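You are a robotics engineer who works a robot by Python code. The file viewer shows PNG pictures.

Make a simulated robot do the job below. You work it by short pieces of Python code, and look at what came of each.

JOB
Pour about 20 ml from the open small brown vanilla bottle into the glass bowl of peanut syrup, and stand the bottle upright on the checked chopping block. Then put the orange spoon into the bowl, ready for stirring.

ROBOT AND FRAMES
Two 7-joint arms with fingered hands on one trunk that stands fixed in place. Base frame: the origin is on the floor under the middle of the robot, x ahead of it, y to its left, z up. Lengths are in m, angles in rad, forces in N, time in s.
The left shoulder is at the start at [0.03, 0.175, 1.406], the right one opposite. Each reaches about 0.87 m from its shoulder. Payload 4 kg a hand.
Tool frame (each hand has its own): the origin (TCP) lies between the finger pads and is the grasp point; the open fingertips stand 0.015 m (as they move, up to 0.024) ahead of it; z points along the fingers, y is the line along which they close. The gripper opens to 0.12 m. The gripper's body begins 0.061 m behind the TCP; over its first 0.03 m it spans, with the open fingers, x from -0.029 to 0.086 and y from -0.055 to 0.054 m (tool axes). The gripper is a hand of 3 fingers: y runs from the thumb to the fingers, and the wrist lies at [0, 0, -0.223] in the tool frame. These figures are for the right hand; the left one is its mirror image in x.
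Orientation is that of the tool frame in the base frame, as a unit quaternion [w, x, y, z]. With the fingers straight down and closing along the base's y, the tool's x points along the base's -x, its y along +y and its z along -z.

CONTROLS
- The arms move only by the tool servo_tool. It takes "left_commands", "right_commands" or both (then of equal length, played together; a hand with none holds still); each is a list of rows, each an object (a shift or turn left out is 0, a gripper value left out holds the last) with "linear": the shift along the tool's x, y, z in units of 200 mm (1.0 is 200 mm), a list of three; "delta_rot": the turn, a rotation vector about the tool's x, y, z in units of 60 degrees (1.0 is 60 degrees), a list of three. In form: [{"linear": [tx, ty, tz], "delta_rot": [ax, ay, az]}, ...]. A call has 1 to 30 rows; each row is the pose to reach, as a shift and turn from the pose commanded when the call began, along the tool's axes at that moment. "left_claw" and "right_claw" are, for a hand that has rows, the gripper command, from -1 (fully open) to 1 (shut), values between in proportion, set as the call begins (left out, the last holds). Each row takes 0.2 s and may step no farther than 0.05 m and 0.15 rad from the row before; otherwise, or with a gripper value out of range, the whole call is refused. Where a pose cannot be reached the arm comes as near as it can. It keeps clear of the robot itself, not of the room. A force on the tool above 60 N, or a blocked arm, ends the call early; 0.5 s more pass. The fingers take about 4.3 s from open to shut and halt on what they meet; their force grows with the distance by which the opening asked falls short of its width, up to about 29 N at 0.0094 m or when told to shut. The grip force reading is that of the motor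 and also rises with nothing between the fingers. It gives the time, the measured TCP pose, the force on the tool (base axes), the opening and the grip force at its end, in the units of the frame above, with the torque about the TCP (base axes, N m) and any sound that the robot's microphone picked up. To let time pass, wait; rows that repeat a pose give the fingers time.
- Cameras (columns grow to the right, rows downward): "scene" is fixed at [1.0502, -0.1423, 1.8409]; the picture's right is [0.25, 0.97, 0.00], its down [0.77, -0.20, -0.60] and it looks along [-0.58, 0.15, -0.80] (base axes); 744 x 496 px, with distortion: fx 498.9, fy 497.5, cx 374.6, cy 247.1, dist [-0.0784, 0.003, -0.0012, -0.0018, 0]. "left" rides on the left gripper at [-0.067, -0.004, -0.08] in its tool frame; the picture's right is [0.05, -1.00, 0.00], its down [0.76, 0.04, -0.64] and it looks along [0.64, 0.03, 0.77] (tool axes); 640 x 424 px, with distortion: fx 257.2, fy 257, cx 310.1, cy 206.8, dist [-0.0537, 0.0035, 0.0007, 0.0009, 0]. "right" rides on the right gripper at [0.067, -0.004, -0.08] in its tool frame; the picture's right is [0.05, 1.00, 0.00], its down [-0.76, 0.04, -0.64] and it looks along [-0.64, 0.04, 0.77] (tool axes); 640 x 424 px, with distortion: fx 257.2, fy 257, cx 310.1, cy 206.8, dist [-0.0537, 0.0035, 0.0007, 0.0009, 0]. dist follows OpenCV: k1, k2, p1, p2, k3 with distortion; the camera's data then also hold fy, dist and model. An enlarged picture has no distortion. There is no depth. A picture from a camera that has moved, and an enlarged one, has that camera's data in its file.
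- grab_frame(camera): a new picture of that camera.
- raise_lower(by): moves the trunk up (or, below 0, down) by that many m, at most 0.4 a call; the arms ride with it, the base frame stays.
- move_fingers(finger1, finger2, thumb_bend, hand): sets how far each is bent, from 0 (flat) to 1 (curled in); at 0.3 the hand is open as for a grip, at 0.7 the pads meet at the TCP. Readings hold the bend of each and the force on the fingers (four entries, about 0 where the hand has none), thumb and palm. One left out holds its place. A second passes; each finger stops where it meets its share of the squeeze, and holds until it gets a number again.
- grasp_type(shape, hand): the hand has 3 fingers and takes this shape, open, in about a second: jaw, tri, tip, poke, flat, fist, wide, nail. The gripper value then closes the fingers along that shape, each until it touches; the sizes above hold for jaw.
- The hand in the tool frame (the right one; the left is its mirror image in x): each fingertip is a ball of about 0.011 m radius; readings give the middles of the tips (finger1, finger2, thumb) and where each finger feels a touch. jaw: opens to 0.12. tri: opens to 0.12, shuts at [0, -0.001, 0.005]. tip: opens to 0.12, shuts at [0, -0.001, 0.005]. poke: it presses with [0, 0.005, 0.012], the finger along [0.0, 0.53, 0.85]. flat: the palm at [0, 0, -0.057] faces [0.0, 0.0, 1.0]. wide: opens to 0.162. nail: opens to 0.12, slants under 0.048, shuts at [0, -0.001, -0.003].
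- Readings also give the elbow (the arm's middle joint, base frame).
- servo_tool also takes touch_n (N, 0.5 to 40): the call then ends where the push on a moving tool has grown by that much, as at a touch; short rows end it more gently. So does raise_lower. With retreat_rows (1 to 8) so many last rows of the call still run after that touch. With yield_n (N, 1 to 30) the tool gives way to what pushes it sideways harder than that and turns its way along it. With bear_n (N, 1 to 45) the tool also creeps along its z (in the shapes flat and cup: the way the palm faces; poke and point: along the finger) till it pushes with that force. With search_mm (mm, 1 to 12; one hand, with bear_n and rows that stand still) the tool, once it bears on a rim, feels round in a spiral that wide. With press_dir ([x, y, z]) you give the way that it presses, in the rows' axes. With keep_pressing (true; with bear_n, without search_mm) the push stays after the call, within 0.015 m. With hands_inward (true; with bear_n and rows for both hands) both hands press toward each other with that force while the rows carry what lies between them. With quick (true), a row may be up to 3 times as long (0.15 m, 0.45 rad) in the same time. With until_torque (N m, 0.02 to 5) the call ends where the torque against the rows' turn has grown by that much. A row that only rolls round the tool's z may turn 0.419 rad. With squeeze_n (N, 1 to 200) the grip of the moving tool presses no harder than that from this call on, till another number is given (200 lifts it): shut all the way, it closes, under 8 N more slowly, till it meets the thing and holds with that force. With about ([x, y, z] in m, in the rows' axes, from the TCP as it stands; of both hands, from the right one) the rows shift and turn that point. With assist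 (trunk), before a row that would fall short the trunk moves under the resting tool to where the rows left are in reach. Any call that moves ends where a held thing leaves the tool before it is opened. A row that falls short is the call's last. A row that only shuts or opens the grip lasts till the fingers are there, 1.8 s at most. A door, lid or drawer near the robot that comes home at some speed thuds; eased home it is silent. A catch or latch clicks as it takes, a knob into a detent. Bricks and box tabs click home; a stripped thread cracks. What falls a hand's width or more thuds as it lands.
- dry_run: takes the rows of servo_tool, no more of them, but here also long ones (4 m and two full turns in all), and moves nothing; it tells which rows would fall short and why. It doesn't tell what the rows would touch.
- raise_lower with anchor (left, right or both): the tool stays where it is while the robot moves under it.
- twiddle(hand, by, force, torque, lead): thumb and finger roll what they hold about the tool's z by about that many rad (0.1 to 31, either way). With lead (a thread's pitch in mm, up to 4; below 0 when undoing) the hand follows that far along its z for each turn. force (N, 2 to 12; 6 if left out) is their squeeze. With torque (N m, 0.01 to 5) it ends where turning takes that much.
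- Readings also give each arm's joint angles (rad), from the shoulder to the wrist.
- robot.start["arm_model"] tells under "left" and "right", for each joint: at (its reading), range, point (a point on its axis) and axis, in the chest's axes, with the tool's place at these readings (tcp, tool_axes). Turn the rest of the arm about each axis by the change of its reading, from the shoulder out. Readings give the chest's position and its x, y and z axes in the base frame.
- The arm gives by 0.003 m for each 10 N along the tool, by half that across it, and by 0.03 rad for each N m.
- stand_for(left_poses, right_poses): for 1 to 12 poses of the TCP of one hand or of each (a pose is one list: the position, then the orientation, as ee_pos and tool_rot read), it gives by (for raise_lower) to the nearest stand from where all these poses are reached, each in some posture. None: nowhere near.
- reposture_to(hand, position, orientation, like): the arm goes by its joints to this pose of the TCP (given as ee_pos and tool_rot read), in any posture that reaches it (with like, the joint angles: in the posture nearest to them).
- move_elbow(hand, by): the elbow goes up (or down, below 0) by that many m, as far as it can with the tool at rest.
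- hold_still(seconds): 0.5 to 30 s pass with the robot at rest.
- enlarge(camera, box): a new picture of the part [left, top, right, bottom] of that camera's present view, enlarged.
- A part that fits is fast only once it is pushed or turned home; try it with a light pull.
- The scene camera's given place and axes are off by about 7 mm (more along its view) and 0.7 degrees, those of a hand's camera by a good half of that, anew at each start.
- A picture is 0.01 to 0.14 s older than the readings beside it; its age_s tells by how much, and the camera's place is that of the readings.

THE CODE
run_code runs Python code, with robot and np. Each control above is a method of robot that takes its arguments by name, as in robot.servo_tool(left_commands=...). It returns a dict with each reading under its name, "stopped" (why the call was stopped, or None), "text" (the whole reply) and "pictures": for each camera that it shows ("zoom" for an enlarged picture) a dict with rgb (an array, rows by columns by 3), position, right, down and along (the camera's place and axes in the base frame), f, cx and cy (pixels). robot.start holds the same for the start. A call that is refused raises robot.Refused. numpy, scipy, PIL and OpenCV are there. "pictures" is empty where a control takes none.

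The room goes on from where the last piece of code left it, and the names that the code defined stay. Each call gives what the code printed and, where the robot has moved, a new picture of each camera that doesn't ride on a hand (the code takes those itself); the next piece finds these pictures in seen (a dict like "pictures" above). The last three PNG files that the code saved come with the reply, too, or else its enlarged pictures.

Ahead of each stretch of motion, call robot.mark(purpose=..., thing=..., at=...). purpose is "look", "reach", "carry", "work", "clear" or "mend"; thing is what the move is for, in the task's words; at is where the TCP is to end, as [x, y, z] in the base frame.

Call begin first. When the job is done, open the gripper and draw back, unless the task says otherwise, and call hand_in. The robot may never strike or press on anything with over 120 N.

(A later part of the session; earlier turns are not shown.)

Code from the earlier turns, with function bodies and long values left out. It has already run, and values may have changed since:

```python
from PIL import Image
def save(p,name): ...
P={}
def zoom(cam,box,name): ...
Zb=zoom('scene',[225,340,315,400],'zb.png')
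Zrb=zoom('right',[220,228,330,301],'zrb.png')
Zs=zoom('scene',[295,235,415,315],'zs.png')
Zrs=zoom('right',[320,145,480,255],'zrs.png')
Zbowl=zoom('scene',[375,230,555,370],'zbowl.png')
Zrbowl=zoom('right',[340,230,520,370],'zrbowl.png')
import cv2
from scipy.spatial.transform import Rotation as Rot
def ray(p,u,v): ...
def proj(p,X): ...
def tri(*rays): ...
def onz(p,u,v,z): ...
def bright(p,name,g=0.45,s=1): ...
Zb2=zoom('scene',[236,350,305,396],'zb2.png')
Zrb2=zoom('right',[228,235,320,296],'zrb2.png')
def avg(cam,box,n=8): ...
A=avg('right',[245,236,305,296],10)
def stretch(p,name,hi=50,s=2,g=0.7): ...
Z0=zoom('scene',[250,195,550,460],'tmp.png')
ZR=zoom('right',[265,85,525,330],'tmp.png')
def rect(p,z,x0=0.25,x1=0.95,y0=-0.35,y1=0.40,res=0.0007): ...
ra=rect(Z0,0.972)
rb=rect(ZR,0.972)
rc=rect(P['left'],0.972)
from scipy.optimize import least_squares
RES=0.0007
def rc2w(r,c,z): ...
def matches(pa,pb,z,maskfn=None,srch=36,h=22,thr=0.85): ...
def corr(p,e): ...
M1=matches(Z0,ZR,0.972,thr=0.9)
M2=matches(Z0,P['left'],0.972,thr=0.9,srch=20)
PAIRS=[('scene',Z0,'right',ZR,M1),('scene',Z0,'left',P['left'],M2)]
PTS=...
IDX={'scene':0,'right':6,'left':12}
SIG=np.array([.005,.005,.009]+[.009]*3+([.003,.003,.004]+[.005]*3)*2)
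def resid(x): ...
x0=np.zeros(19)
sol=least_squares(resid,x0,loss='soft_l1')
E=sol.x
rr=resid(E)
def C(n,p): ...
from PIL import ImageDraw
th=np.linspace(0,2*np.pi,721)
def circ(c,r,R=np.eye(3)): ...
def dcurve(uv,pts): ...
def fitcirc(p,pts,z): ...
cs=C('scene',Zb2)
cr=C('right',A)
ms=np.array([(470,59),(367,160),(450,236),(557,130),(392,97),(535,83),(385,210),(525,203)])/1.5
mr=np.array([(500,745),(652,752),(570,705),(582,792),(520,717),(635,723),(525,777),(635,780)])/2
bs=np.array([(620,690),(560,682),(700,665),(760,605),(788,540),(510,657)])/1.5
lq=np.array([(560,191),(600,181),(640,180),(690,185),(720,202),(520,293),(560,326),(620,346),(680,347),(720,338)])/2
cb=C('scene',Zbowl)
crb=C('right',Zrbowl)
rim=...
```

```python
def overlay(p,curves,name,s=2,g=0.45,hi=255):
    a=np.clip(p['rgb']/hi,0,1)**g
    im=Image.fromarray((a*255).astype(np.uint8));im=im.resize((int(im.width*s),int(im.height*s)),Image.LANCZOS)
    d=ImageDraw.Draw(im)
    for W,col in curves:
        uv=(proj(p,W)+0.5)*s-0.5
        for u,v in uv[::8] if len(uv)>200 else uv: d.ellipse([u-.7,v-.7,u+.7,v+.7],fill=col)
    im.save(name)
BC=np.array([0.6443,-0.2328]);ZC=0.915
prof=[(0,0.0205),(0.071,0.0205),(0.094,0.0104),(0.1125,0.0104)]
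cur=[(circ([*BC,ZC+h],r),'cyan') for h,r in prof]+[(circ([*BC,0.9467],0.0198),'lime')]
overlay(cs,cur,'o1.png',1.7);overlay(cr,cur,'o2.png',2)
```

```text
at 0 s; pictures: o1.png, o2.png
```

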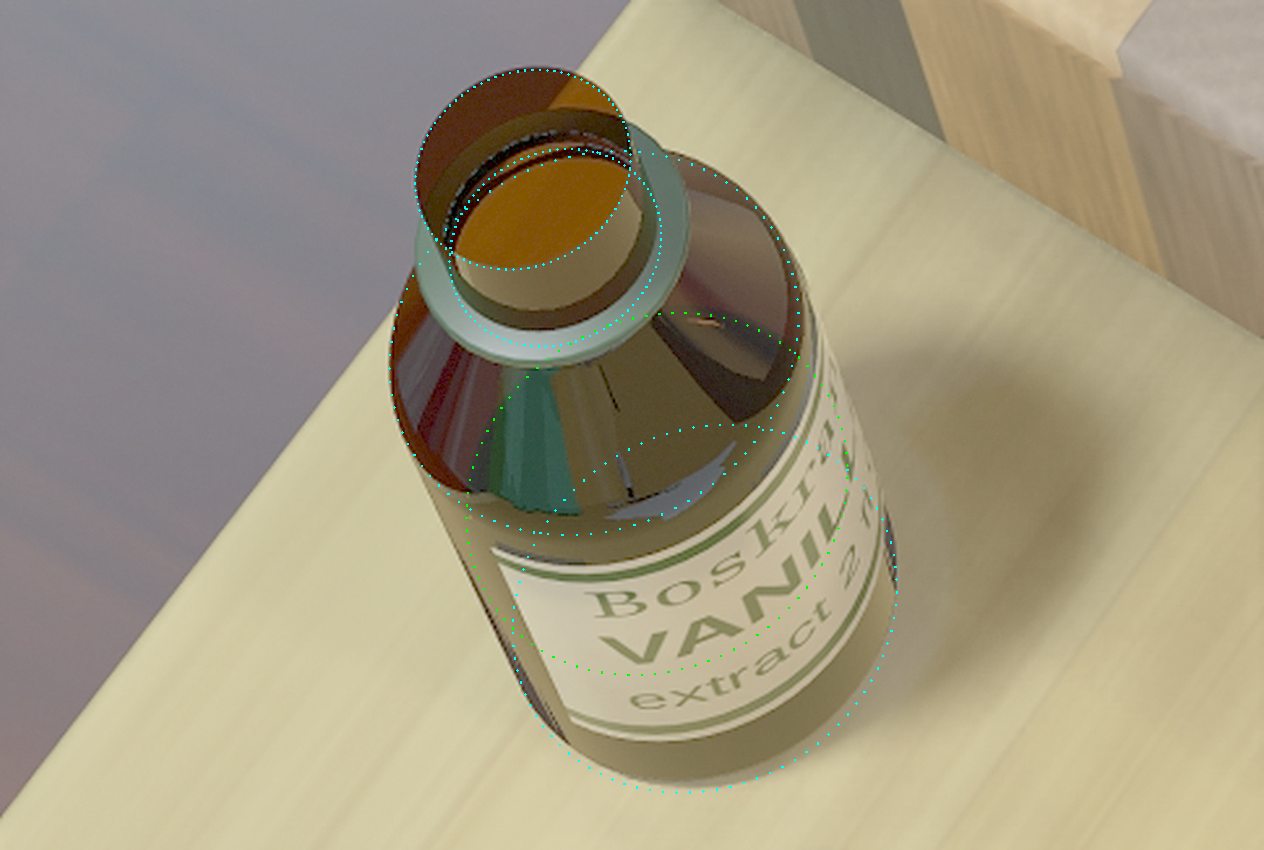

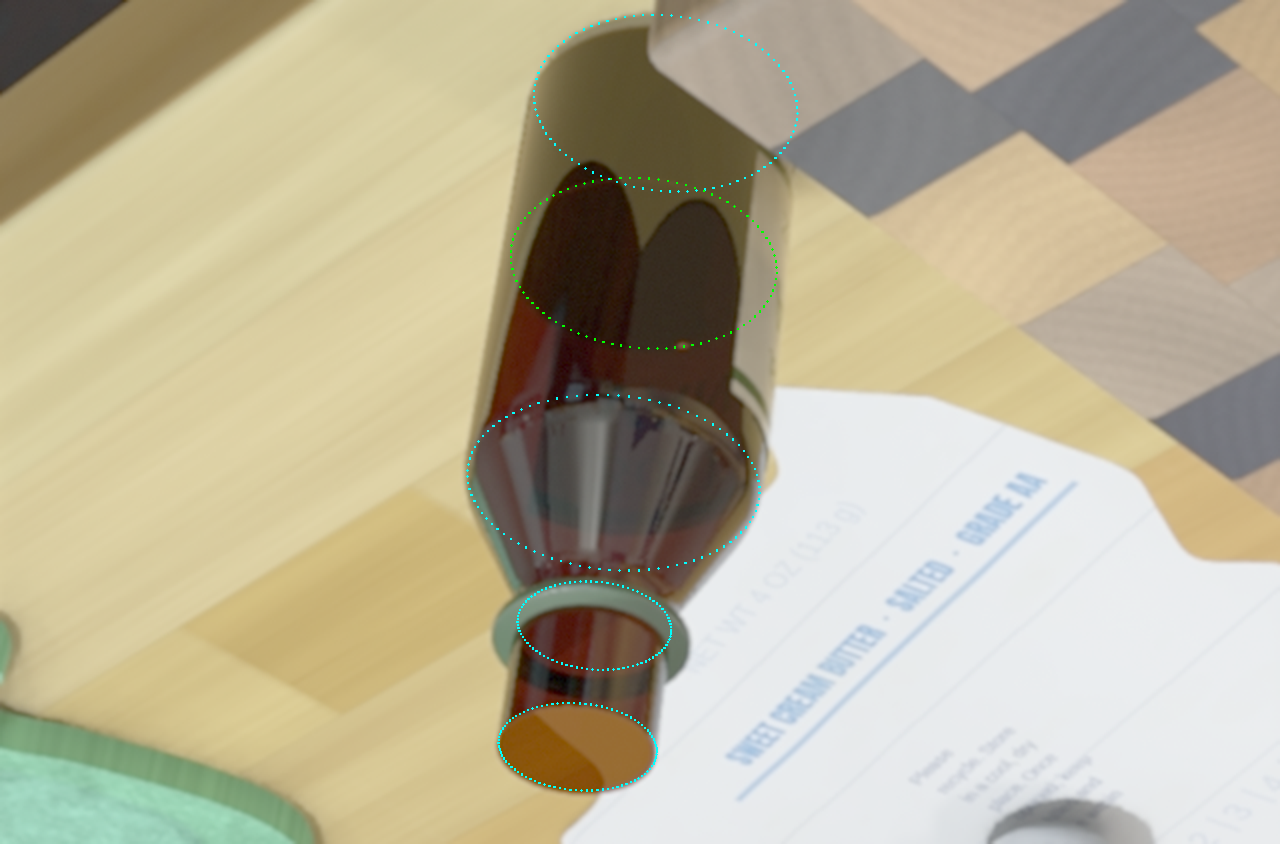

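```python
AM=robot.start['arm_model']
def fk(hand,q,chest=np.array([0.0005,-0.0013,1.4063]),pts=False):
    m=AM[hand];R=np.eye(3);t=np.zeros(3);J=[];AX=[]
    for i in range(7):
        p=np.array(m['point'][i]);a=np.array(m['axis'][i]);a=a/np.linalg.norm(a)
        J.append(R@p+t+chest);AX.append(R@a)
        Ri=Rot.from_rotvec(a*(q[i]-m['at'][i])).as_matrix()
        t=R@(p-Ri@p)+t;R=R@Ri
    pos=R@np.array(m['tcp'])+t+chest;Rt=R@np.array(m['tool_axes']).T
    return (pos,Rt,np.array(J),np.array(AX)) if pts else (pos,Rt)
def ik(hand,q,pos,Rt,chest=np.array([0.0005,-0.0013,1.4063]),it=60):
    q=np.array(q,float);rg=np.array(AM[hand]['range'])
    for k in range(it):
        p,R,J,AX=fk(hand,q,chest,True)
        e=np.r_[pos-p,0.2*Rot.from_matrix(Rt@R.T).as_rotvec()]
        if np.linalg.norm(e)<1e-5:break
        Jm=np.vstack([np.cross(AX,p-J).T,0.2*AX.T])
        q=np.clip(q+Jm.T@np.linalg.solve(Jm@Jm.T+1e-4*np.eye(6),e),rg[:,0],rg[:,1])
    return q,np.linalg.norm(e)
def side(az,pitch,roll=0):
    az,pitch,roll=np.radians([az,pitch,roll])
    z=np.array([np.cos(az)*np.cos(pitch),np.sin(az)*np.cos(pitch),-np.sin(pitch)]);y=np.array([np.sin(az),-np.cos(az),0]);x=np.cross(y,z)
    return np.stack([x,y,z],1)@Rot.from_rotvec([0,0,roll]).as_matrix()
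def q2R(q): return Rot.from_quat([q[1],q[2],q[3],q[0]]).as_matrix()
def R2q(R): x,y,z,w=Rot.from_matrix(R).as_quat();return [float(w),float(x),float(y),float(z)]
# volume model
def rin(h,R=0.0198,rn=0.0097): return np.interp(h,[0,0.071,0.094,0.112],[R,R,rn,rn])
def vol(tilt,lev,h0=0.002,R=0.0198,rn=0.0097):
    h=np.linspace(h0,0.112,1101);r=rin(h,R,rn);t=np.radians(tilt)
    d=np.clip((lev-h*np.cos(t))/max(np.sin(t),1e-6)/r,-1,1)
    return np.trapezoid(r*r*(np.pi-np.arccos(d)+d*np.sqrt(1-d*d)),h)*1e6
def keep(tilt,rn=0.0097,**k): t=np.radians(tilt);return vol(tilt,0.112*np.cos(t)-rn*np.sin(t),rn=rn,**k)
print(vol(0,0.0315),[(t,round(keep(t),1)) for t in (70,75,80,82,84,85,86,87,88,89,90,91,92,93,94,96,100)])
Zh=zoom('scene',[380,90,520,215],'zh.png');Zh2=zoom('scene',[180,20,340,165],'zh2.png')
print('spout',onz(cb,480,450,1.104),'handle',onz(cb,215,22,1.09),onz(cb,250,75,1.095))
```

```text
36.3330845254436 [(70, np.float64(88.0)), (75, np.float64(76.1)), (80, np.float64(57.7)), (82, np.float64(49.8)), (84, np.float64(41.8)), (85, np.float64(37.8)), (86, np.float64(33.9)), (87, np.float64(30.1)), (88, np.float64(26.3)), (89, np.float64(22.7)), (90, np.float64(19.2)), (91, np.float64(15.9)), (92, np.float64(12.7)), (93, np.float64(9.8)), (94, np.float64(7.2)), (96, np.float64(3.2)), (100, np.float64(0.4))]
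zh.png {'f': 1956.0, 'cx': 71.5, 'cy': 626.5} (500, 744, 3)
zh2.png {'f': 1649.5, 'cx': 759.1, 'cy': 772.8} (500, 744, 3)
spout [0.7703 0.135  1.104 ] handle [0.496  0.0983 1.09  ] [0.5383 0.1038 1.095 ]
at 0 s; pictures: zh.png, zh2.png
```

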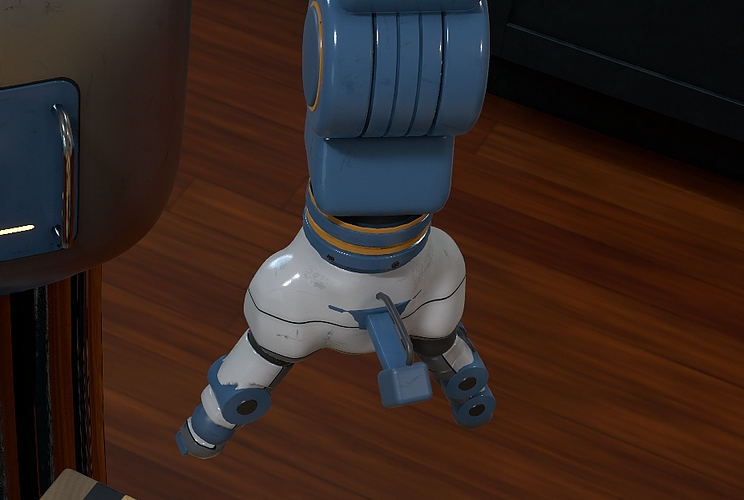

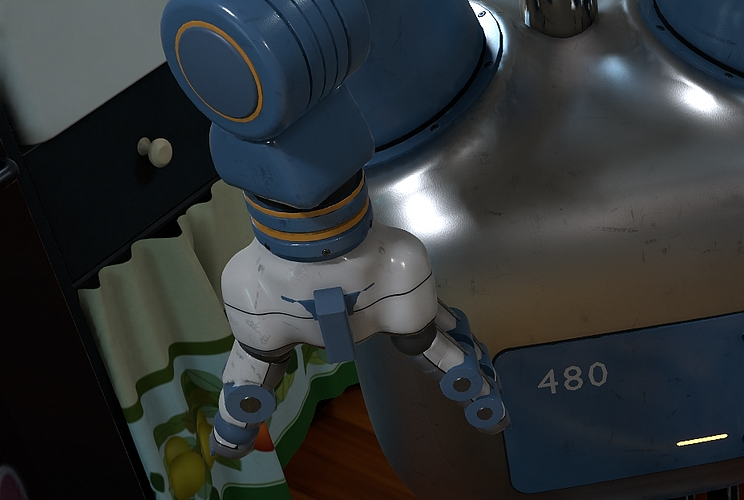

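```python
print('torso handle',tri(ray(P['scene'],371,150),ray(P['left'],414,331)))
cz=C('scene',Z0)
for (c,r) in [(525,117),(900,541),(499,932),(107,515)]:
    print(onz(cz,*proj(Z0,rc2w(r,c,0.972))[0],E[18]))
czb=C('scene',Zb)
for uv in [(391,66),(520,147),(743,283)]:
    w=onz(czb,*uv,0.9155);print('foot',w,(BC-w[:2])@np.array([0.669,-0.743]))
Rg=side(70,20);Pg=np.array([*BC,0.963])-0.006*Rg[:,2]
def tiltR(R,psi,t):
    m=np.array([np.cos(np.radians(psi)),np.sin(np.radians(psi)),0]);return Rot.from_rotvec(np.cross([0,0,1],m)*np.radians(t)).as_matrix()@R
Rp=tiltR(Rg,130,91)
print(robot.stand_for(right_poses=[[*Pg,*R2q(Rg)],[0.683,0.068,1.17,*R2q(Rp)],[0.62,-0.095,1.022,*R2q(Rg)]])['text'])
for dz in (-0.2,-0.26):
    ch=np.array([0.0005,-0.0013,1.4063+dz]);q=AM['right']['at']
    p0=np.array([0.2889,-0.1751,1.2107])
    for s in np.linspace(0,1,21):
        q,e=ik('right',q,p0+(Pg-p0)*s,side(180-110*s,90-70*s),ch)
    print(dz,q,e,fk('right',q,ch,True)[2][3])
    for s in np.linspace(0,1,21):
        q,e=ik('right',q,Pg+(np.array([0.683,0.068,1.17])-Pg)*s,tiltR(Rg,130,91*s),ch)
    print(dz,q,e,fk('right',q,ch,True)[2][[3,5]])
```

```text
torso handle (array([0.1836, 0.0773, 1.0428]), [0.0006501613618504865, 0.0006501613618503191])
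[0.8661 0.0362 0.9745]
[ 0.5732 -0.2265  0.9745]
[0.3008 0.0507 0.9745]
[0.5877 0.3257 0.9745]
foot [ 0.5687 -0.2273  0.9155] 0.05462762400326193
foot [ 0.5982 -0.1994  0.9155] 0.05568147713943527
foot [ 0.6464 -0.1525  0.9155] 0.05824690599654471
by: -0.3
-0.2 [ 0.7028  1.3748  0.5824  0.7532  0.3435  1.1964 -0.4145] 7.133102824005292e-07 [ 0.2964 -0.376   1.1713]
-0.2 [-0.6562  0.8633 -0.3746  1.5645  0.4822 -0.2297 -0.6759] 7.679571942704666e-07 [[ 0.2557 -0.0941  1.4398]
 [ 0.4943  0.0113  1.2733]]
-0.26 [ 0.7974  1.3006  0.863   0.8926  0.0811  1.1379 -0.2329] 4.233422149010331e-06 [ 0.2781 -0.4008  1.1352]
-0.26 [-0.8448  0.8405 -0.6331  1.5067 -0.1549 -0.052   0.0839] 2.88570563946898e-07 [[ 0.2234 -0.0705  1.3985]
 [ 0.4942  0.0113  1.2732]]
at 0 s; pictures: scene
```

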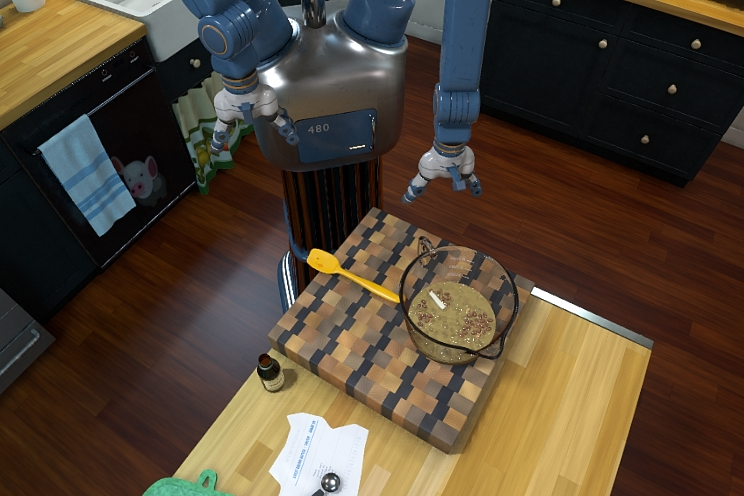

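```python
robot.mark(purpose='reach',thing='vanilla bottle',at=[float(v) for v in Pg])
r=robot.raise_lower(by=-0.3,anchor='both');print(r['text']);last=r
```

```text
time_s: 4.9
left_ee_pos: [0.3927, 0.175, 1.0831]
left_tool_rot: [0.0, 0.0, 1.0, 0.0]
left_force: [0.8, -0.1, 0.0]
left_wrist_torque: [-0.01, -0.01, 0.02]
left_opening: 0.1199
left_grasp_force: 0.2
left_shape: jaw
left_bend: [0.3, 0.3, 0.3]
left_finger forces: [0.0, 0.0, 0.1, 0.0, 0.1, 0.0]
left_fingertips: [[-0.0149, 0.071, 0.0046], [0.0149, 0.0709, 0.0048], [-0.0005, -0.073, 0.0024]]
left_joint angles: [-0.62, 0.183, -0.485, 1.981, -0.298, 1.066, 1.864]
left_elbow: [0.1158, 0.2484, 1.4228]
right_ee_pos: [0.2891, -0.174, 1.211]
right_tool_rot: [0.001, -0.001, 1.0, 0.0]
right_force: [0.2, 0.4, -0.2]
right_wrist_torque: [0.0, 0.0, -0.02]
right_opening: 0.1199
right_grasp_force: 0.0
right_shape: jaw
right_bend: [0.3, 0.3, 0.3]
right_finger forces: [0.0, 0.0, 0.1, 0.0, 0.0, 0.0]
right_fingertips: [[0.0155, 0.0708, 0.0056], [-0.0154, 0.0697, 0.005], [0.0003, -0.0727, 0.0028]]
right_joint angles: [-0.129, -0.194, 0.236, 1.962, -0.283, 1.497, -1.175]
right_elbow: [-0.0004, -0.2855, 1.4223]
trunk travel left (down, up): [-0.168, 0.372]
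chest position: [0.0006, -0.0003, 1.1088]
chest axes: [[1.0, 0.0, -0.0002], [0.0, 1.0, 0.0], [0.0002, 0.0, 1.0]]
at 5 s; pictures: scene
```

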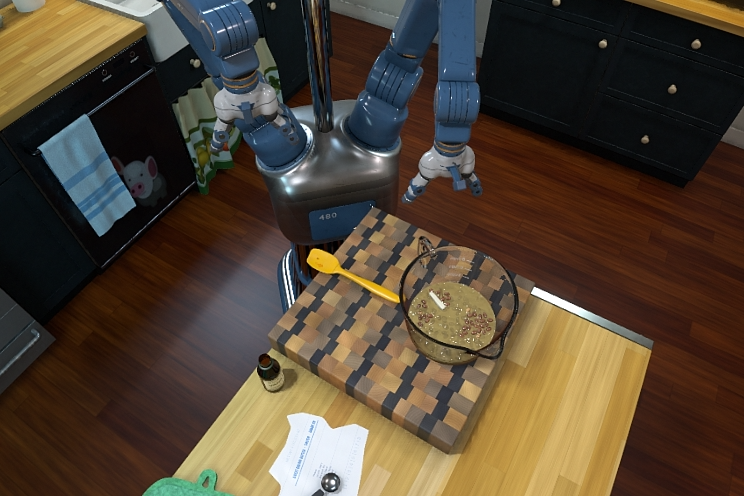

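```python
from scipy.spatial.transform import Slerp
CMD={h:(np.array(last[h+'_ee_pos']),q2R(last[h+'_tool_rot'])) for h in('left','right')}
def meas(h,r=None):
    r=r or last;return np.array(r[h+'_ee_pos']),q2R(r[h+'_tool_rot'])
def rows(h,poses):
    p0,R0=CMD[h];out=[]
    for p,R in poses:
        out.append({'linear':(R0.T@(p-p0)/0.2).tolist(),'delta_rot':(Rot.from_matrix(R0.T@R).as_rotvec()/np.radians(60)).tolist()})
    return out
def steps(h,poses):
    ps=[CMD[h]]+list(poses)
    return max(np.linalg.norm(a[0]-b[0]) for a,b in zip(ps,ps[1:])),max(Rot.from_matrix(a[1].T@b[1]).magnitude() for a,b in zip(ps,ps[1:]))
def show(r,h):
    print('stopped',r['stopped'],'t',r.get('time_s'))
    o='left' if h=='right' else 'right'
    print('\n'.join(l for l in r['text'].split('\n') if not l.startswith(o+'_') and not l.startswith('chest axes') and not l.startswith('time_s')))
def go(h,poses,claw=None,quiet=False,**k):
    global last
    a={h+'_commands':rows(h,poses)}
    if claw is not None:a[h+'_claw']=claw
    r=robot.servo_tool(**a,**k);last=r
    CMD[h]=poses[-1] if not r['stopped'] else meas(h,r)
    if not quiet: show(r,h)
    return r
def dry(h,poses): print(steps(h,poses));print(robot.dry_run(**{h+'_commands':rows(h,poses)})['text'])
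def slerp(Ra,Rb,s): return Ra@Rot.from_rotvec(Rot.from_matrix(Ra.T@Rb).as_rotvec()*s).as_matrix()
def ease(n,k=0.7):
    t=np.arange(1,n+1)/n;return (1-k)*t+k*(3*t*t-2*t**3)
Ppre=Pg-0.07*Rg[:,2]
p0,R0=CMD['right'];w0=p0-0.223*R0[:,2];w1=Ppre-0.223*Rg[:,2]
wc=np.array([0.46,-0.46,1.29])
path=[]
for s in ease(24):
    R=slerp(R0,Rg,s);w=(1-s)**2*w0+2*s*(1-s)*wc+s*s*w1;path.append((w+0.223*R[:,2],R))
for p,R in path[::2]:print(p,R[:,2])
dry('right',path+[(Pg,Rg)])
```

```text
[ 0.2917 -0.179   1.2064] [-0.0107  0.0186 -0.9998]
[ 0.3007 -0.1936  1.1922] [-0.0482  0.0804 -0.9956]
[ 0.3149 -0.2112  1.1731] [-0.0916  0.1727 -0.9807]
[ 0.335  -0.2284  1.1515] [-0.1279  0.29   -0.9485]
[ 0.3616 -0.243   1.1293] [-0.1443  0.4225 -0.8948]
[ 0.3949 -0.2547  1.1074] [-0.132   0.5567 -0.8202]
[ 0.4339 -0.2639  1.0861] [-0.0881  0.6779 -0.7298]
[ 0.4762 -0.2718  1.0653] [-0.0171  0.7742 -0.6327]
[ 0.5187 -0.2793  1.0447] [ 0.0708  0.8392 -0.5392]
[ 0.5578 -0.2866  1.0249] [ 0.162   0.874  -0.4581]
[ 0.5901 -0.2932  1.0071] [ 0.2431  0.8857 -0.3956]
[ 0.6128 -0.2983  0.9934] [ 0.3026  0.8848 -0.3543]
(np.float64(0.06999999999999994), 0.12159710634884788)
every row is in reach
right fingertips at the last pose, as now bent (base frame): [[0.71, -0.254, 0.977], [0.706, -0.264, 0.949], [0.574, -0.212, 0.964]]
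at 5 s; pictures: scene
```

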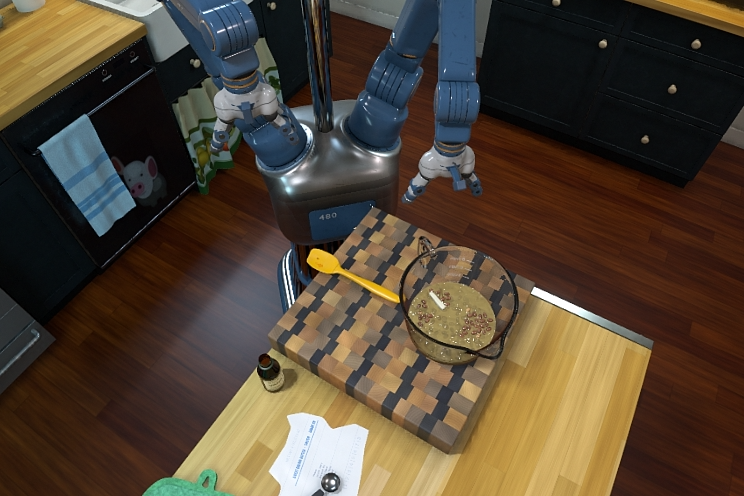

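```python
r=go('right',path,claw=0.03)
R1=robot.grab_frame(camera='right')['pictures']['right'];bright(R1,'r1.png',0.8,1.7)
```

```text
stopped None t 10.1
right_ee_pos: [0.6185, -0.2994, 0.9877]
right_tool_rot: [-0.33, 0.671, 0.47, 0.47]
right_force: [-0.5, -0.3, -1.0]
right_wrist_torque: [-0.02, 0.01, 0.0]
right_opening: 0.0584
right_grasp_force: 0.0
right_shape: jaw
right_bend: [0.51, 0.51, 0.5]
right_finger forces: [0.0, 0.0, 0.1, 0.1, 0.0, 0.1]
right_fingertips: [[0.0153, 0.04, 0.0052], [-0.0149, 0.0405, 0.0053], [0.0003, -0.0407, 0.003]]
right_joint angles: [0.517, 1.038, -0.089, 0.876, 0.967, 1.484, -0.518]
right_elbow: [0.292, -0.3656, 1.1863]
right joints allow a turn about the tool's z of: [3.491, -2.618]
trunk travel left (down, up): [-0.168, 0.372]
chest position: [0.0007, -0.0003, 1.1089]
at 10 s; pictures: scene, r1.png
```

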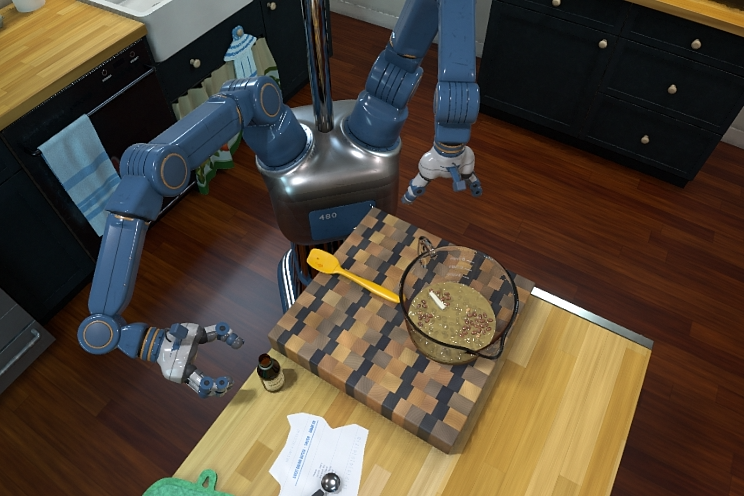

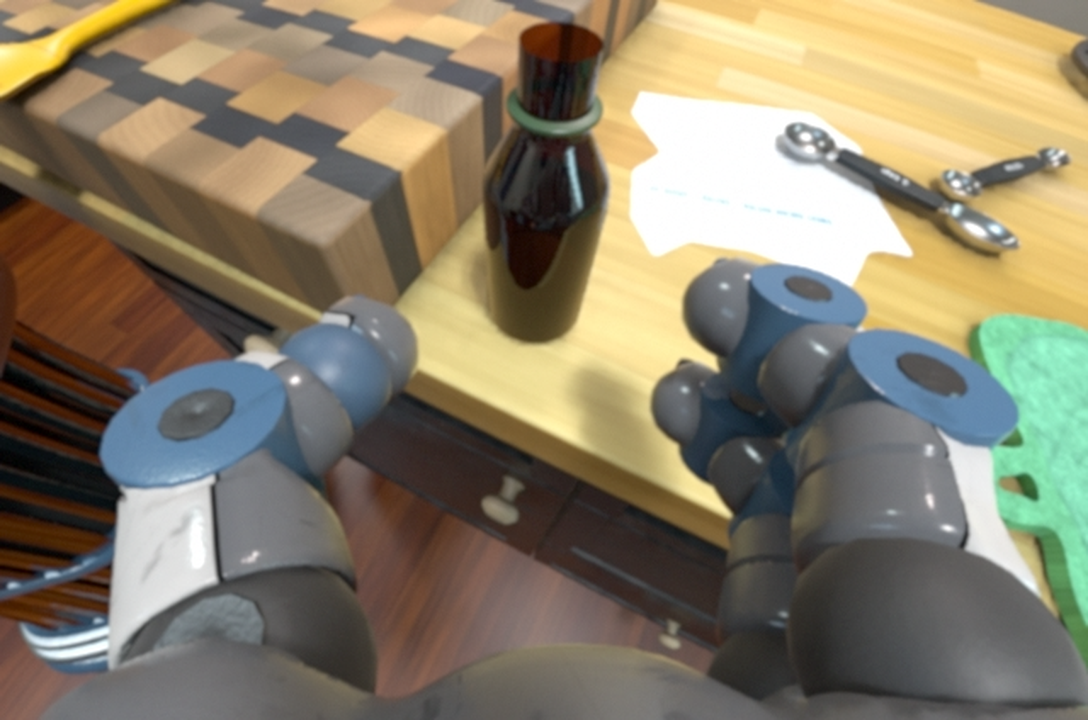

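```python
ZR1=zoom('right',[0,0,330,200],'tmp.png')
B1=avg('right',[250,5,400,210],8)
print({k:v for k,v in B1.items() if k!='rgb'})
stretch(B1,'b1.png',110,2.4)
overlay(C('right',B1),cur,'o2.png',2.4,g=0.8)
M3=matches(Z0,ZR1,0.9745,thr=0.88,srch=25);print(len(M3),[np.round(m[3],1) for m in M3[:30]])
```

```text
tmp.png {'f': 438.2, 'cx': 605.0, 'cy': 418.9} (422, 640, 3)
{'position': array([ 0.5969, -0.3487,  1.0766]), 'right': array([ 0.9452, -0.323 ,  0.0488]), 'down': array([-0.257 , -0.8274, -0.4993]), 'along': array([ 0.2017,  0.4594, -0.8651]), 'f': 507.7, 'cx': 289.5, 'cy': 415.9, 'age_s': 0.02}
50 [array([619. , 733. ,  -7.4,  15.5]), array([507. , 691. ,  -3. ,  16.8]), array([529. , 830. ,  -4.2,  11.9]), array([471. , 716. ,  -1.9,  15.9]), array([646. , 704. ,  -8.3,  16.8]), array([544. , 840. ,  -4.4,  11.6]), array([567. , 629. ,  -4.7,  19.4]), array([631. , 749. ,  -7.5,  15.5]), array([448. , 754. ,  -0.8,  14.4]), array([539. , 657. ,  -3.7,  18.3]), array([589. , 768. ,  -6.2,  14.1]), array([384. , 692. ,   1.3,  16.1]), array([522. , 701. ,  -2.9,  16.4]), array([571. , 811. ,  -5.7,  13. ]), array([361. , 669. ,   5.3,  14. ]), array([333. , 581. ,   3.2,  20.7]), array([561. , 797. ,  -5.1,  13.1]), array([419. , 604. ,   0.9,  19.3]), array([439. , 622. ,  -0.1,  18.7]), array([603. , 778. ,  -6.6,  14.2]), array([475. , 598. ,  -1.5,  20.1]), array([416. , 661. ,   0.4,  17.3]), array([390. , 639. ,   1.5,  17.6]), array([491. , 735. ,  -2.1,  15.3]), array([587. , 648. ,  -5.6,  19.1]), array([463. , 763. ,  -1.2,  13.9]), array([559. , 677. ,  -4.7,  17.9]), array([533. , 593. ,  -3.4,  20. ]), array([442. , 688. ,  -0.3,  16. ]), array([367. , 615. ,   2.2,  18.4])]
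at 10 s; pictures: tmp.png, b1.png, o2.png
```

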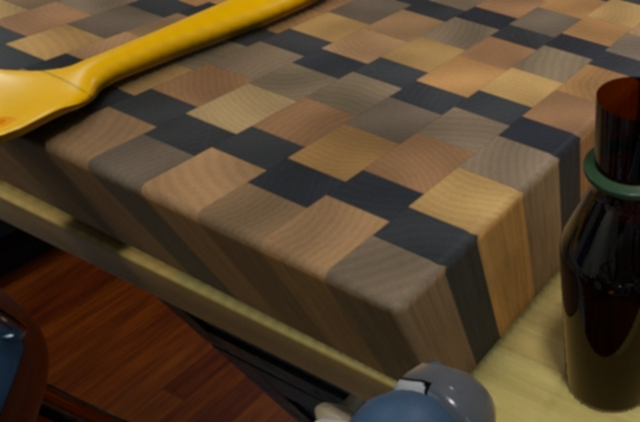

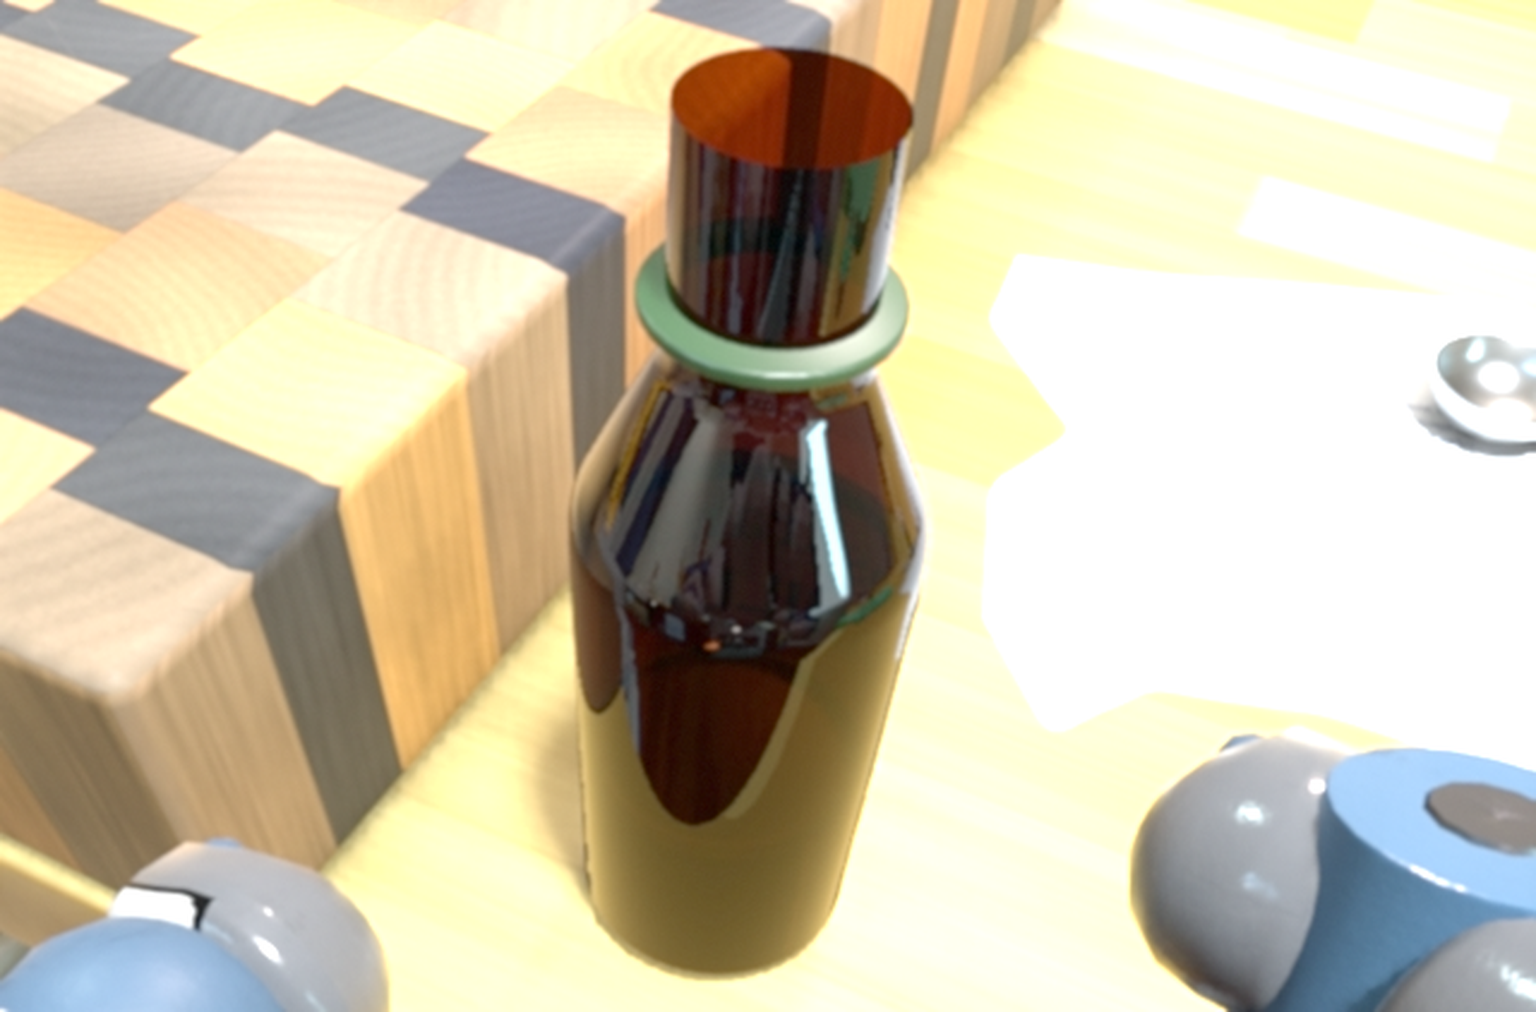

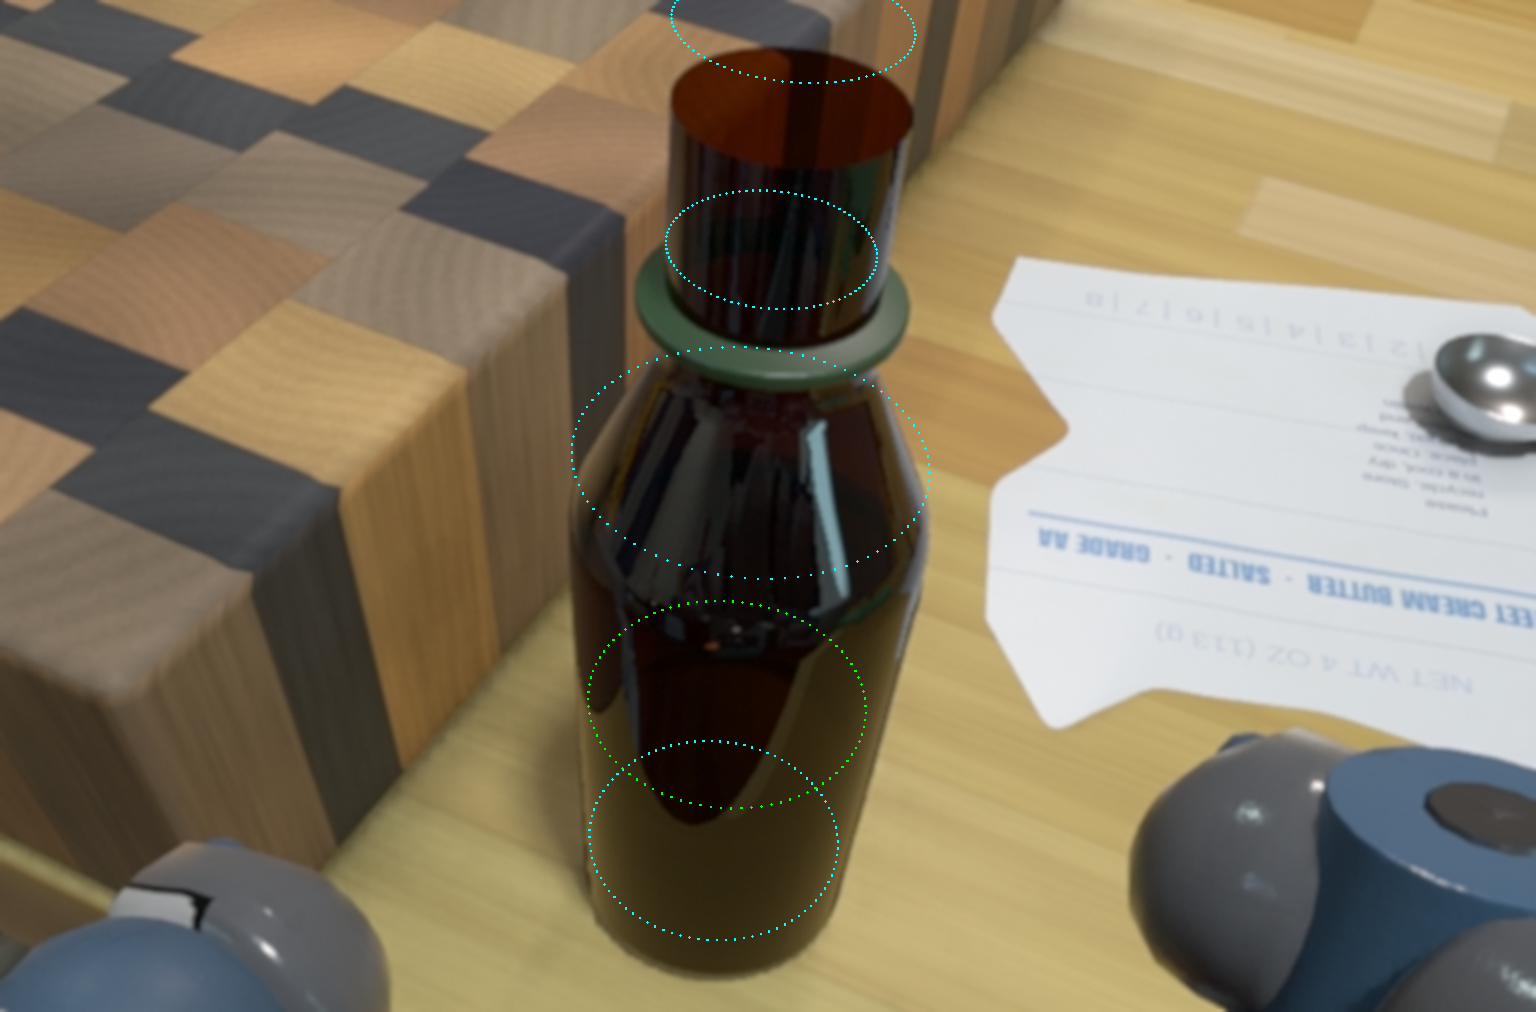

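```python
PAIRS.append(('scene',Z0,'right',ZR1,M3))
PTS[0]=[('scene',Zb2,462/1.5,147.5/1.5),('right',A,576/2,748.5/2),('right',B1,792/2.4-.3,108/2.4-.3)]
sol=least_squares(resid,E,loss='soft_l1');E=sol.x
print(E[:6],E[6:12],E[12:18],E[18]);rr=resid(E);print(np.median(np.abs(rr[18:])),np.abs(rr[18:]).max())
print(np.sqrt(np.diag(np.linalg.inv(sol.jac.T@sol.jac))))
for obs in PTS: print(tri(*[ray(C(n,p),u,v) for n,p,u,v in obs]))
Mo=tri(*[ray(C(n,p),u,v) for n,p,u,v in PTS[0]])[0]
BC=Mo[:2];ZC=Mo[2]-0.112
prof=[(0,0.0205),(0.071,0.0205),(0.094,0.0104),(0.112,0.0104)]
cur=[(circ([*BC,ZC+h],r),'cyan') for h,r in prof]+[(circ([*BC,ZC+0.0315],0.0198),'lime')]
def ball(c,rad,cam):
    d=c-cam['position'];d/=np.linalg.norm(d);a=np.cross(d,[0,0,1.]);a/=np.linalg.norm(a);return circ(c,rad,np.stack([a,np.cross(d,a),d],1))
p,R=meas('right');cc=C('right',B1)
overlay(cc,cur+[(ball(p+R@np.array(t),0.011,cc),'red') for t in last['right_fingertips']],'o2.png',2.4,g=0.7,hi=90)
overlay(C('right',A),cur,'o1.png',2,g=0.7,hi=60)
Zh3=zoom('scene',[180,310,310,410],'tmp.png');cc=C('scene',Zh3)
overlay(cc,cur+[(ball(p+R@np.array(t),0.011,cc),'red') for t in last['right_fingertips']],'o3.png',1.7,g=0.8)
```

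```text
[ 0.001  -0.0056  0.0031 -0.0052 -0.     -0.006 ] [-0.0038 -0.0034  0.0006 -0.0001 -0.0028 -0.0014] [-0.0023 -0.0004  0.0004  0.0019 -0.0032  0.0013] 0.9716902394071933
0.10569047089099298 18.831292028043823
[0.004  0.0042 0.0035 0.0036 0.0034 0.0025 0.0012 0.0005 0.0025 0.0012
 0.0018 0.0024 0.0021 0.0023 0.0015 0.0046 0.0051 0.0039 0.002 ]
(array([ 0.6434, -0.234 ,  1.0251]), [0.00018120031621166738, 0.0002710076134987202, 0.00020920178081095274])
(array([ 0.4363, -0.0981,  0.9775]), [0.0002000770990169553, 0.00020007709901691424])
(array([ 0.4178, -0.0993,  0.9778]), [3.3274549321693805e-05, 3.327454932167544e-05])
tmp.png {'f': 2406.6, 'cx': 1006.5, 'cy': -305.1} (500, 744, 3)
at 10 s; pictures: o1.png, tmp.png, o3.png
```

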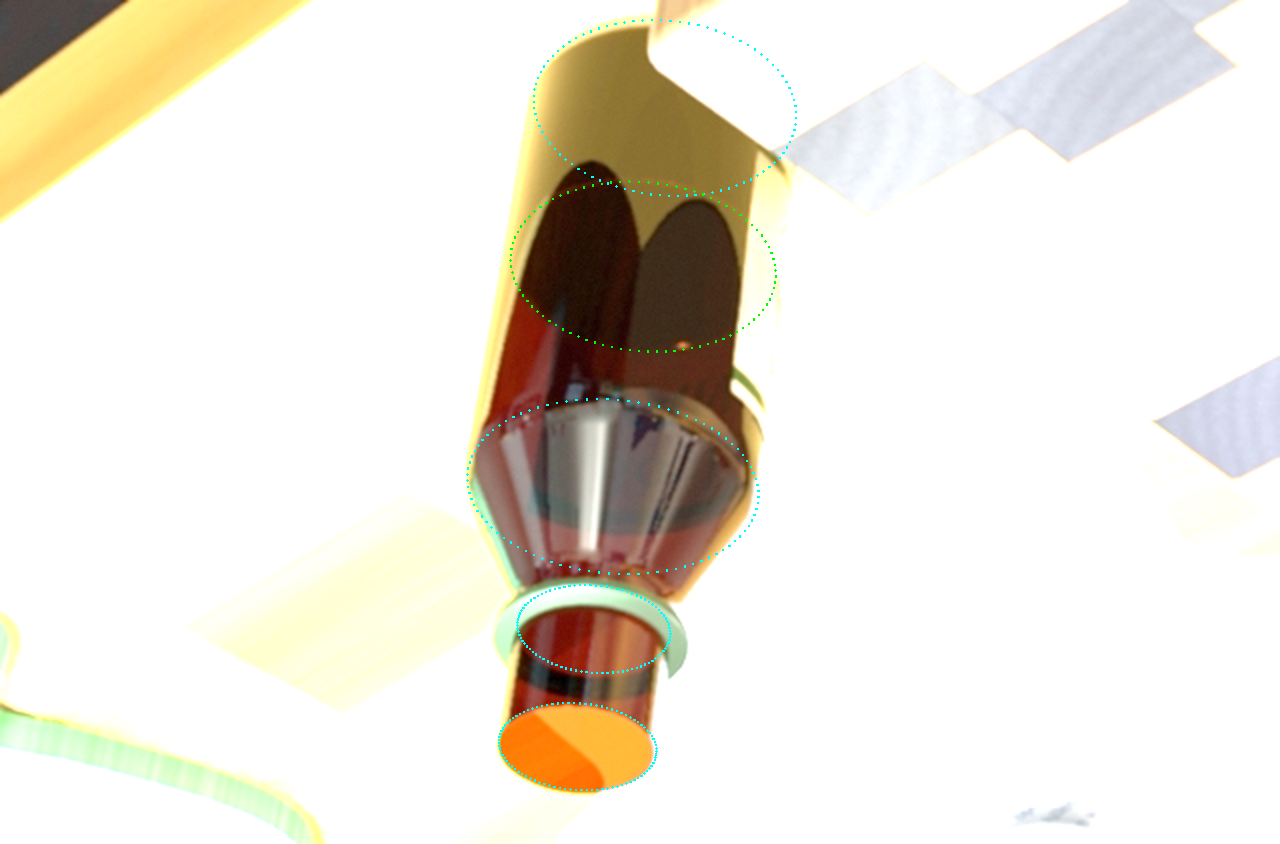

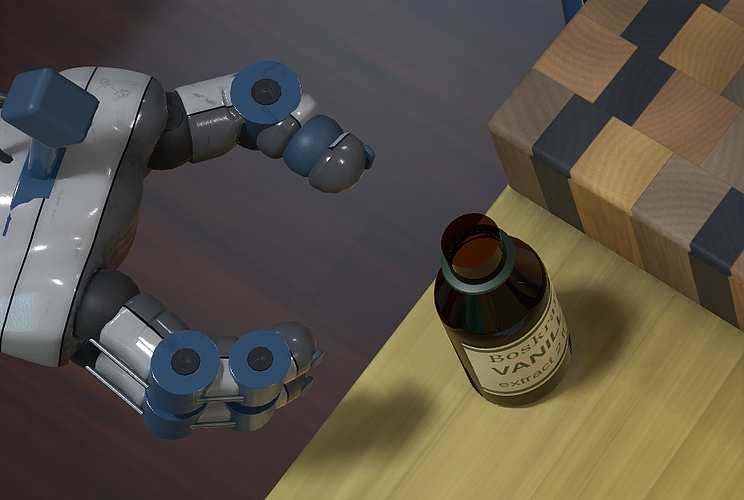

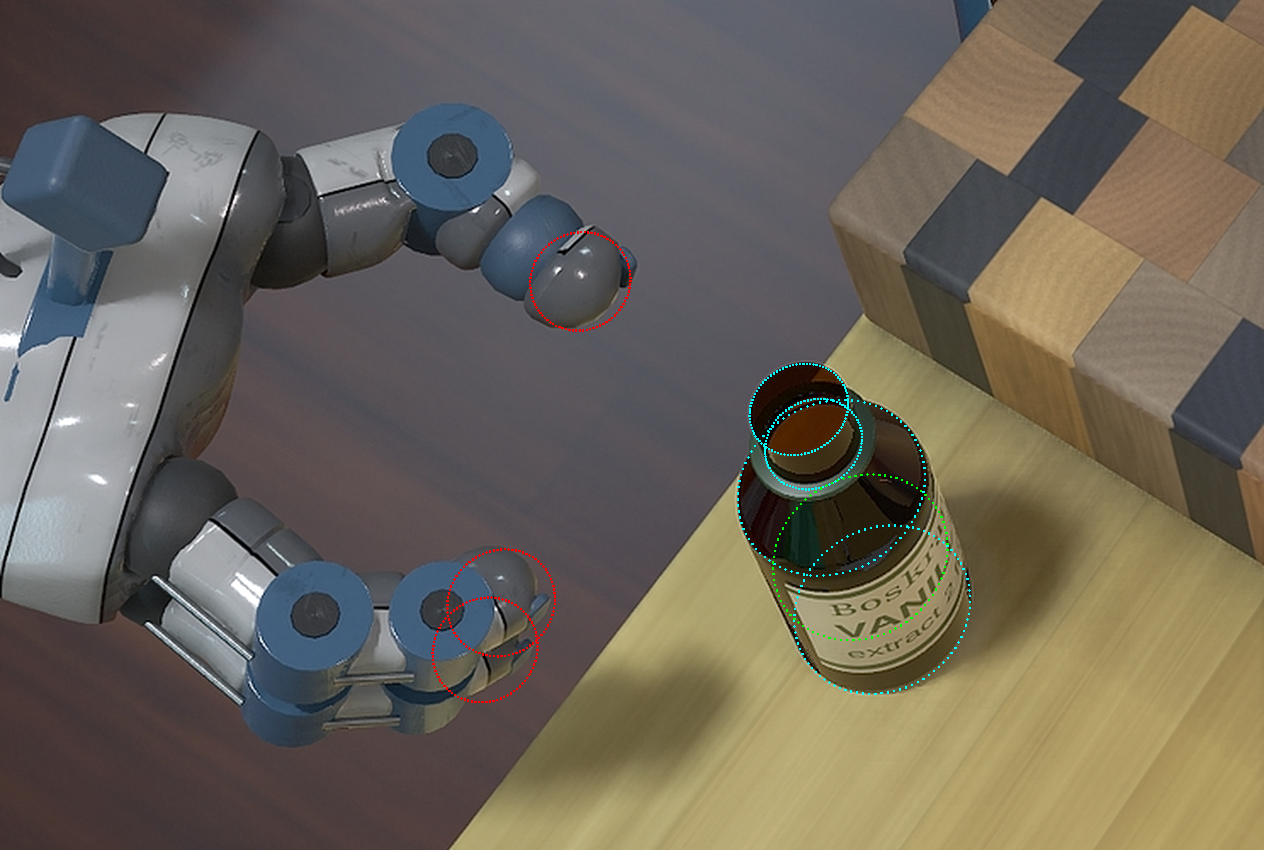

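```python
p,R=meas('right');cc=C('scene',Zh3)
for nm,a,b in [('thumb joint',(452,157),(196,414)),('f mid',(316,615),(931,374)),('f dist',(443,609),(808,288))]:
    X,d=tri(ray(cc,a[0]/1.7,a[1]/1.7),ray(C('right',R1),b[0]/1.7,b[1]/1.7));print(nm,R.T@(X-p),d)
cz=C('scene',Z0);ZB=E[18]
BK=np.array([onz(cz,*proj(Z0,rc2w(r_,c,0.972))[0],ZB) for (c,r_) in [(525,117),(900,541),(499,932),(107,515)]]);print(BK)
f1=onz(cc,864/1.7,315/1.7,ZC);f2=onz(cc,1263/1.7,563/1.7,ZC);print(f1,f2,ZC)
e=(f2-f1)/np.linalg.norm(f2-f1);n=np.array([e[1],-e[0],0]);print((np.r_[BC,0]-f1)@n,(np.r_[BC,0]-BK[1])@n)
Rg=side(73,11);Pg=np.array([*BC,ZC+0.046])+0.001*Rg[:,1]
for t,rad in [((0,-0.038,0.003),0.012),((0,-0.052,-0.03),0.013)]: print((Pg+Rg@np.array(t)-BK[1])@n-rad)
p0,R0=CMD['right'];pc=Pg-0.04*side(73,17)[:,2]
path=[((1-s)**2*p0+2*s*(1-s)*pc+s*s*Pg,slerp(R0,Rg,s)) for s in ease(9)]
for p_,R_ in path: print(R_.T@(np.r_[BC,p_[2]]-p_))
dry('right',path)
```

```text
thumb joint [ 0.0126 -0.0578 -0.0323] [0.0007322215624160926, 0.0007322215624160708]
f mid [ 0.0274  0.0553 -0.031 ] [0.0007826240607404282, 0.0007826240607405277]
f dist [ 0.0266  0.0483 -0.0065] [0.000573933292460531, 0.0005739332924606496]
[[ 0.8664  0.0362  0.9717]
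 [ 0.572  -0.2276  0.9717]
 [ 0.2985  0.0509  0.9717]
 [ 0.5869  0.3271  0.9717]]
[ 0.5677 -0.2284  0.9131] [ 0.6547 -0.1452  0.9131] 0.913077705826269
0.05631336505027535 0.05391779785573636
0.008207709203871073
0.010846331959413558
[ 0.0221 -0.0005  0.0625]
[ 0.0191 -0.0007  0.0568]
[ 0.0155 -0.0008  0.0492]
[ 0.0116 -0.0009  0.0401]
[ 0.008  -0.0009  0.0303]
[ 0.0049 -0.001   0.0204]
[ 0.0025 -0.001   0.0114]
[ 0.0009 -0.001   0.0043]
[-0.    -0.001 -0.   ]
(np.float64(0.011385249269294486), 0.024754429269118375)
every row is in reach
right fingertips at the last pose, as now bent (base frame): [[0.683, -0.24, 0.973], [0.681, -0.246, 0.943], [0.604, -0.221, 0.958]]
at 10 s; pictures: scene
```

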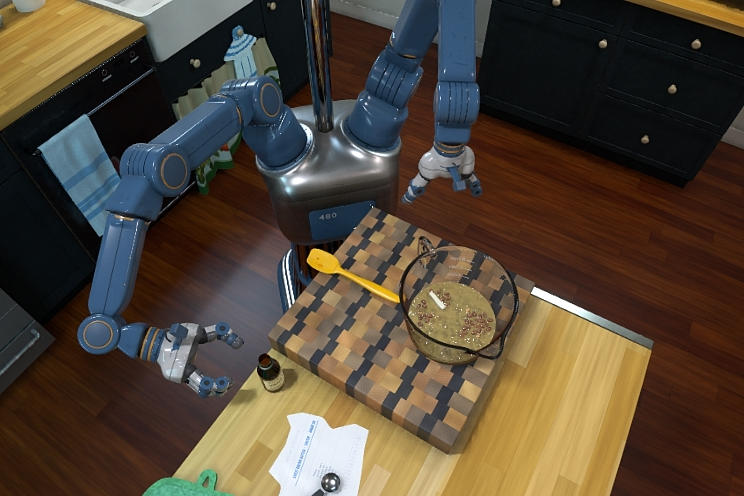

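```python
Pg=np.array([*BC,ZC+0.046])+0.0005*Rg[:,1]
path=[((1-s)**2*p0+2*s*(1-s)*pc+s*s*Pg,slerp(R0,Rg,s)) for s in ease(9)]
robot.mark(purpose='reach',thing='vanilla bottle',at=Pg.tolist())
r=go('right',path)
if not r['stopped'] and max(r['right_finger forces'])<0.6 and np.linalg.norm(r['right_force'])<3:
    r=go('right',[(Pg,Rg)],claw=1,squeeze_n=14)
R2=robot.grab_frame(camera='right')['pictures']['right'];bright(R2,'r1.png',0.8,1.7)
Zh4=zoom('scene',[200,325,320,415],'tmp.png');overlay(C('scene',Zh4),cur,'o3.png',1.7,g=0.8)
```

```text
stopped None t 12.2
right_ee_pos: [0.6429, -0.2355, 0.9581]
right_tool_rot: [-0.376, 0.621, 0.458, 0.512]
right_force: [0.2, 0.2, 0.6]
right_wrist_torque: [0.0, -0.02, -0.01]
right_opening: 0.0584
right_grasp_force: 0.0
right_shape: jaw
right_bend: [0.51, 0.51, 0.5]
right_finger forces: [0.0, 0.0, 0.0, 0.0, 0.1, 0.0]
right_fingertips: [[0.0153, 0.04, 0.0052], [-0.0149, 0.0405, 0.0053], [0.0003, -0.0407, 0.003]]
right_joint angles: [0.489, 1.213, 0.005, 0.775, 1.031, 1.48, -0.55]
right_elbow: [0.3174, -0.3458, 1.1357]
right joints allow a turn about the tool's z of: [3.491, -2.618]
trunk travel left (down, up): [-0.168, 0.372]
chest position: [0.0008, -0.0003, 1.1089]
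stopped None t 14.1
right_ee_pos: [0.6428, -0.2355, 0.9583]
right_tool_rot: [-0.376, 0.622, 0.458, 0.512]
right_force: [-0.8, 0.5, 0.1]
right_mean force: [0.01, -0.04, -0.01]
right_wrist_torque: [0.02, -0.01, -0.04]
right_opening: 0.0388
right_grasp_force: 14.3
right_shape: jaw
right_bend: [0.59, 0.58, 0.57]
right_finger forces: [6.1, 6.0, 0.1, 0.0, 12.4, 0.0]
right_fingertips: [[0.0154, 0.0277, 0.004], [-0.015, 0.0289, 0.0035], [0.0004, -0.0294, 0.0017]]
right_touch: [[0.0157, 0.0192, 0.0012], [-0.0158, 0.0204, 0.0053], [-0.0007, -0.021, 0.0015]]
right_joint angles: [0.489, 1.211, 0.005, 0.777, 1.031, 1.478, -0.55]
right_elbow: [0.315, -0.3457, 1.1364]
right joints allow a turn about the tool's z of: [3.491, -2.618]
trunk travel left (down, up): [-0.168, 0.372]
chest position: [0.0008, -0.0003, 1.1089]
tmp.png {'f': 2673.8, 'cx': 994.5, 'cy': -419.9} (500, 744, 3)
at 14 s; pictures: scene, r1.png, tmp.png, o3.png
```

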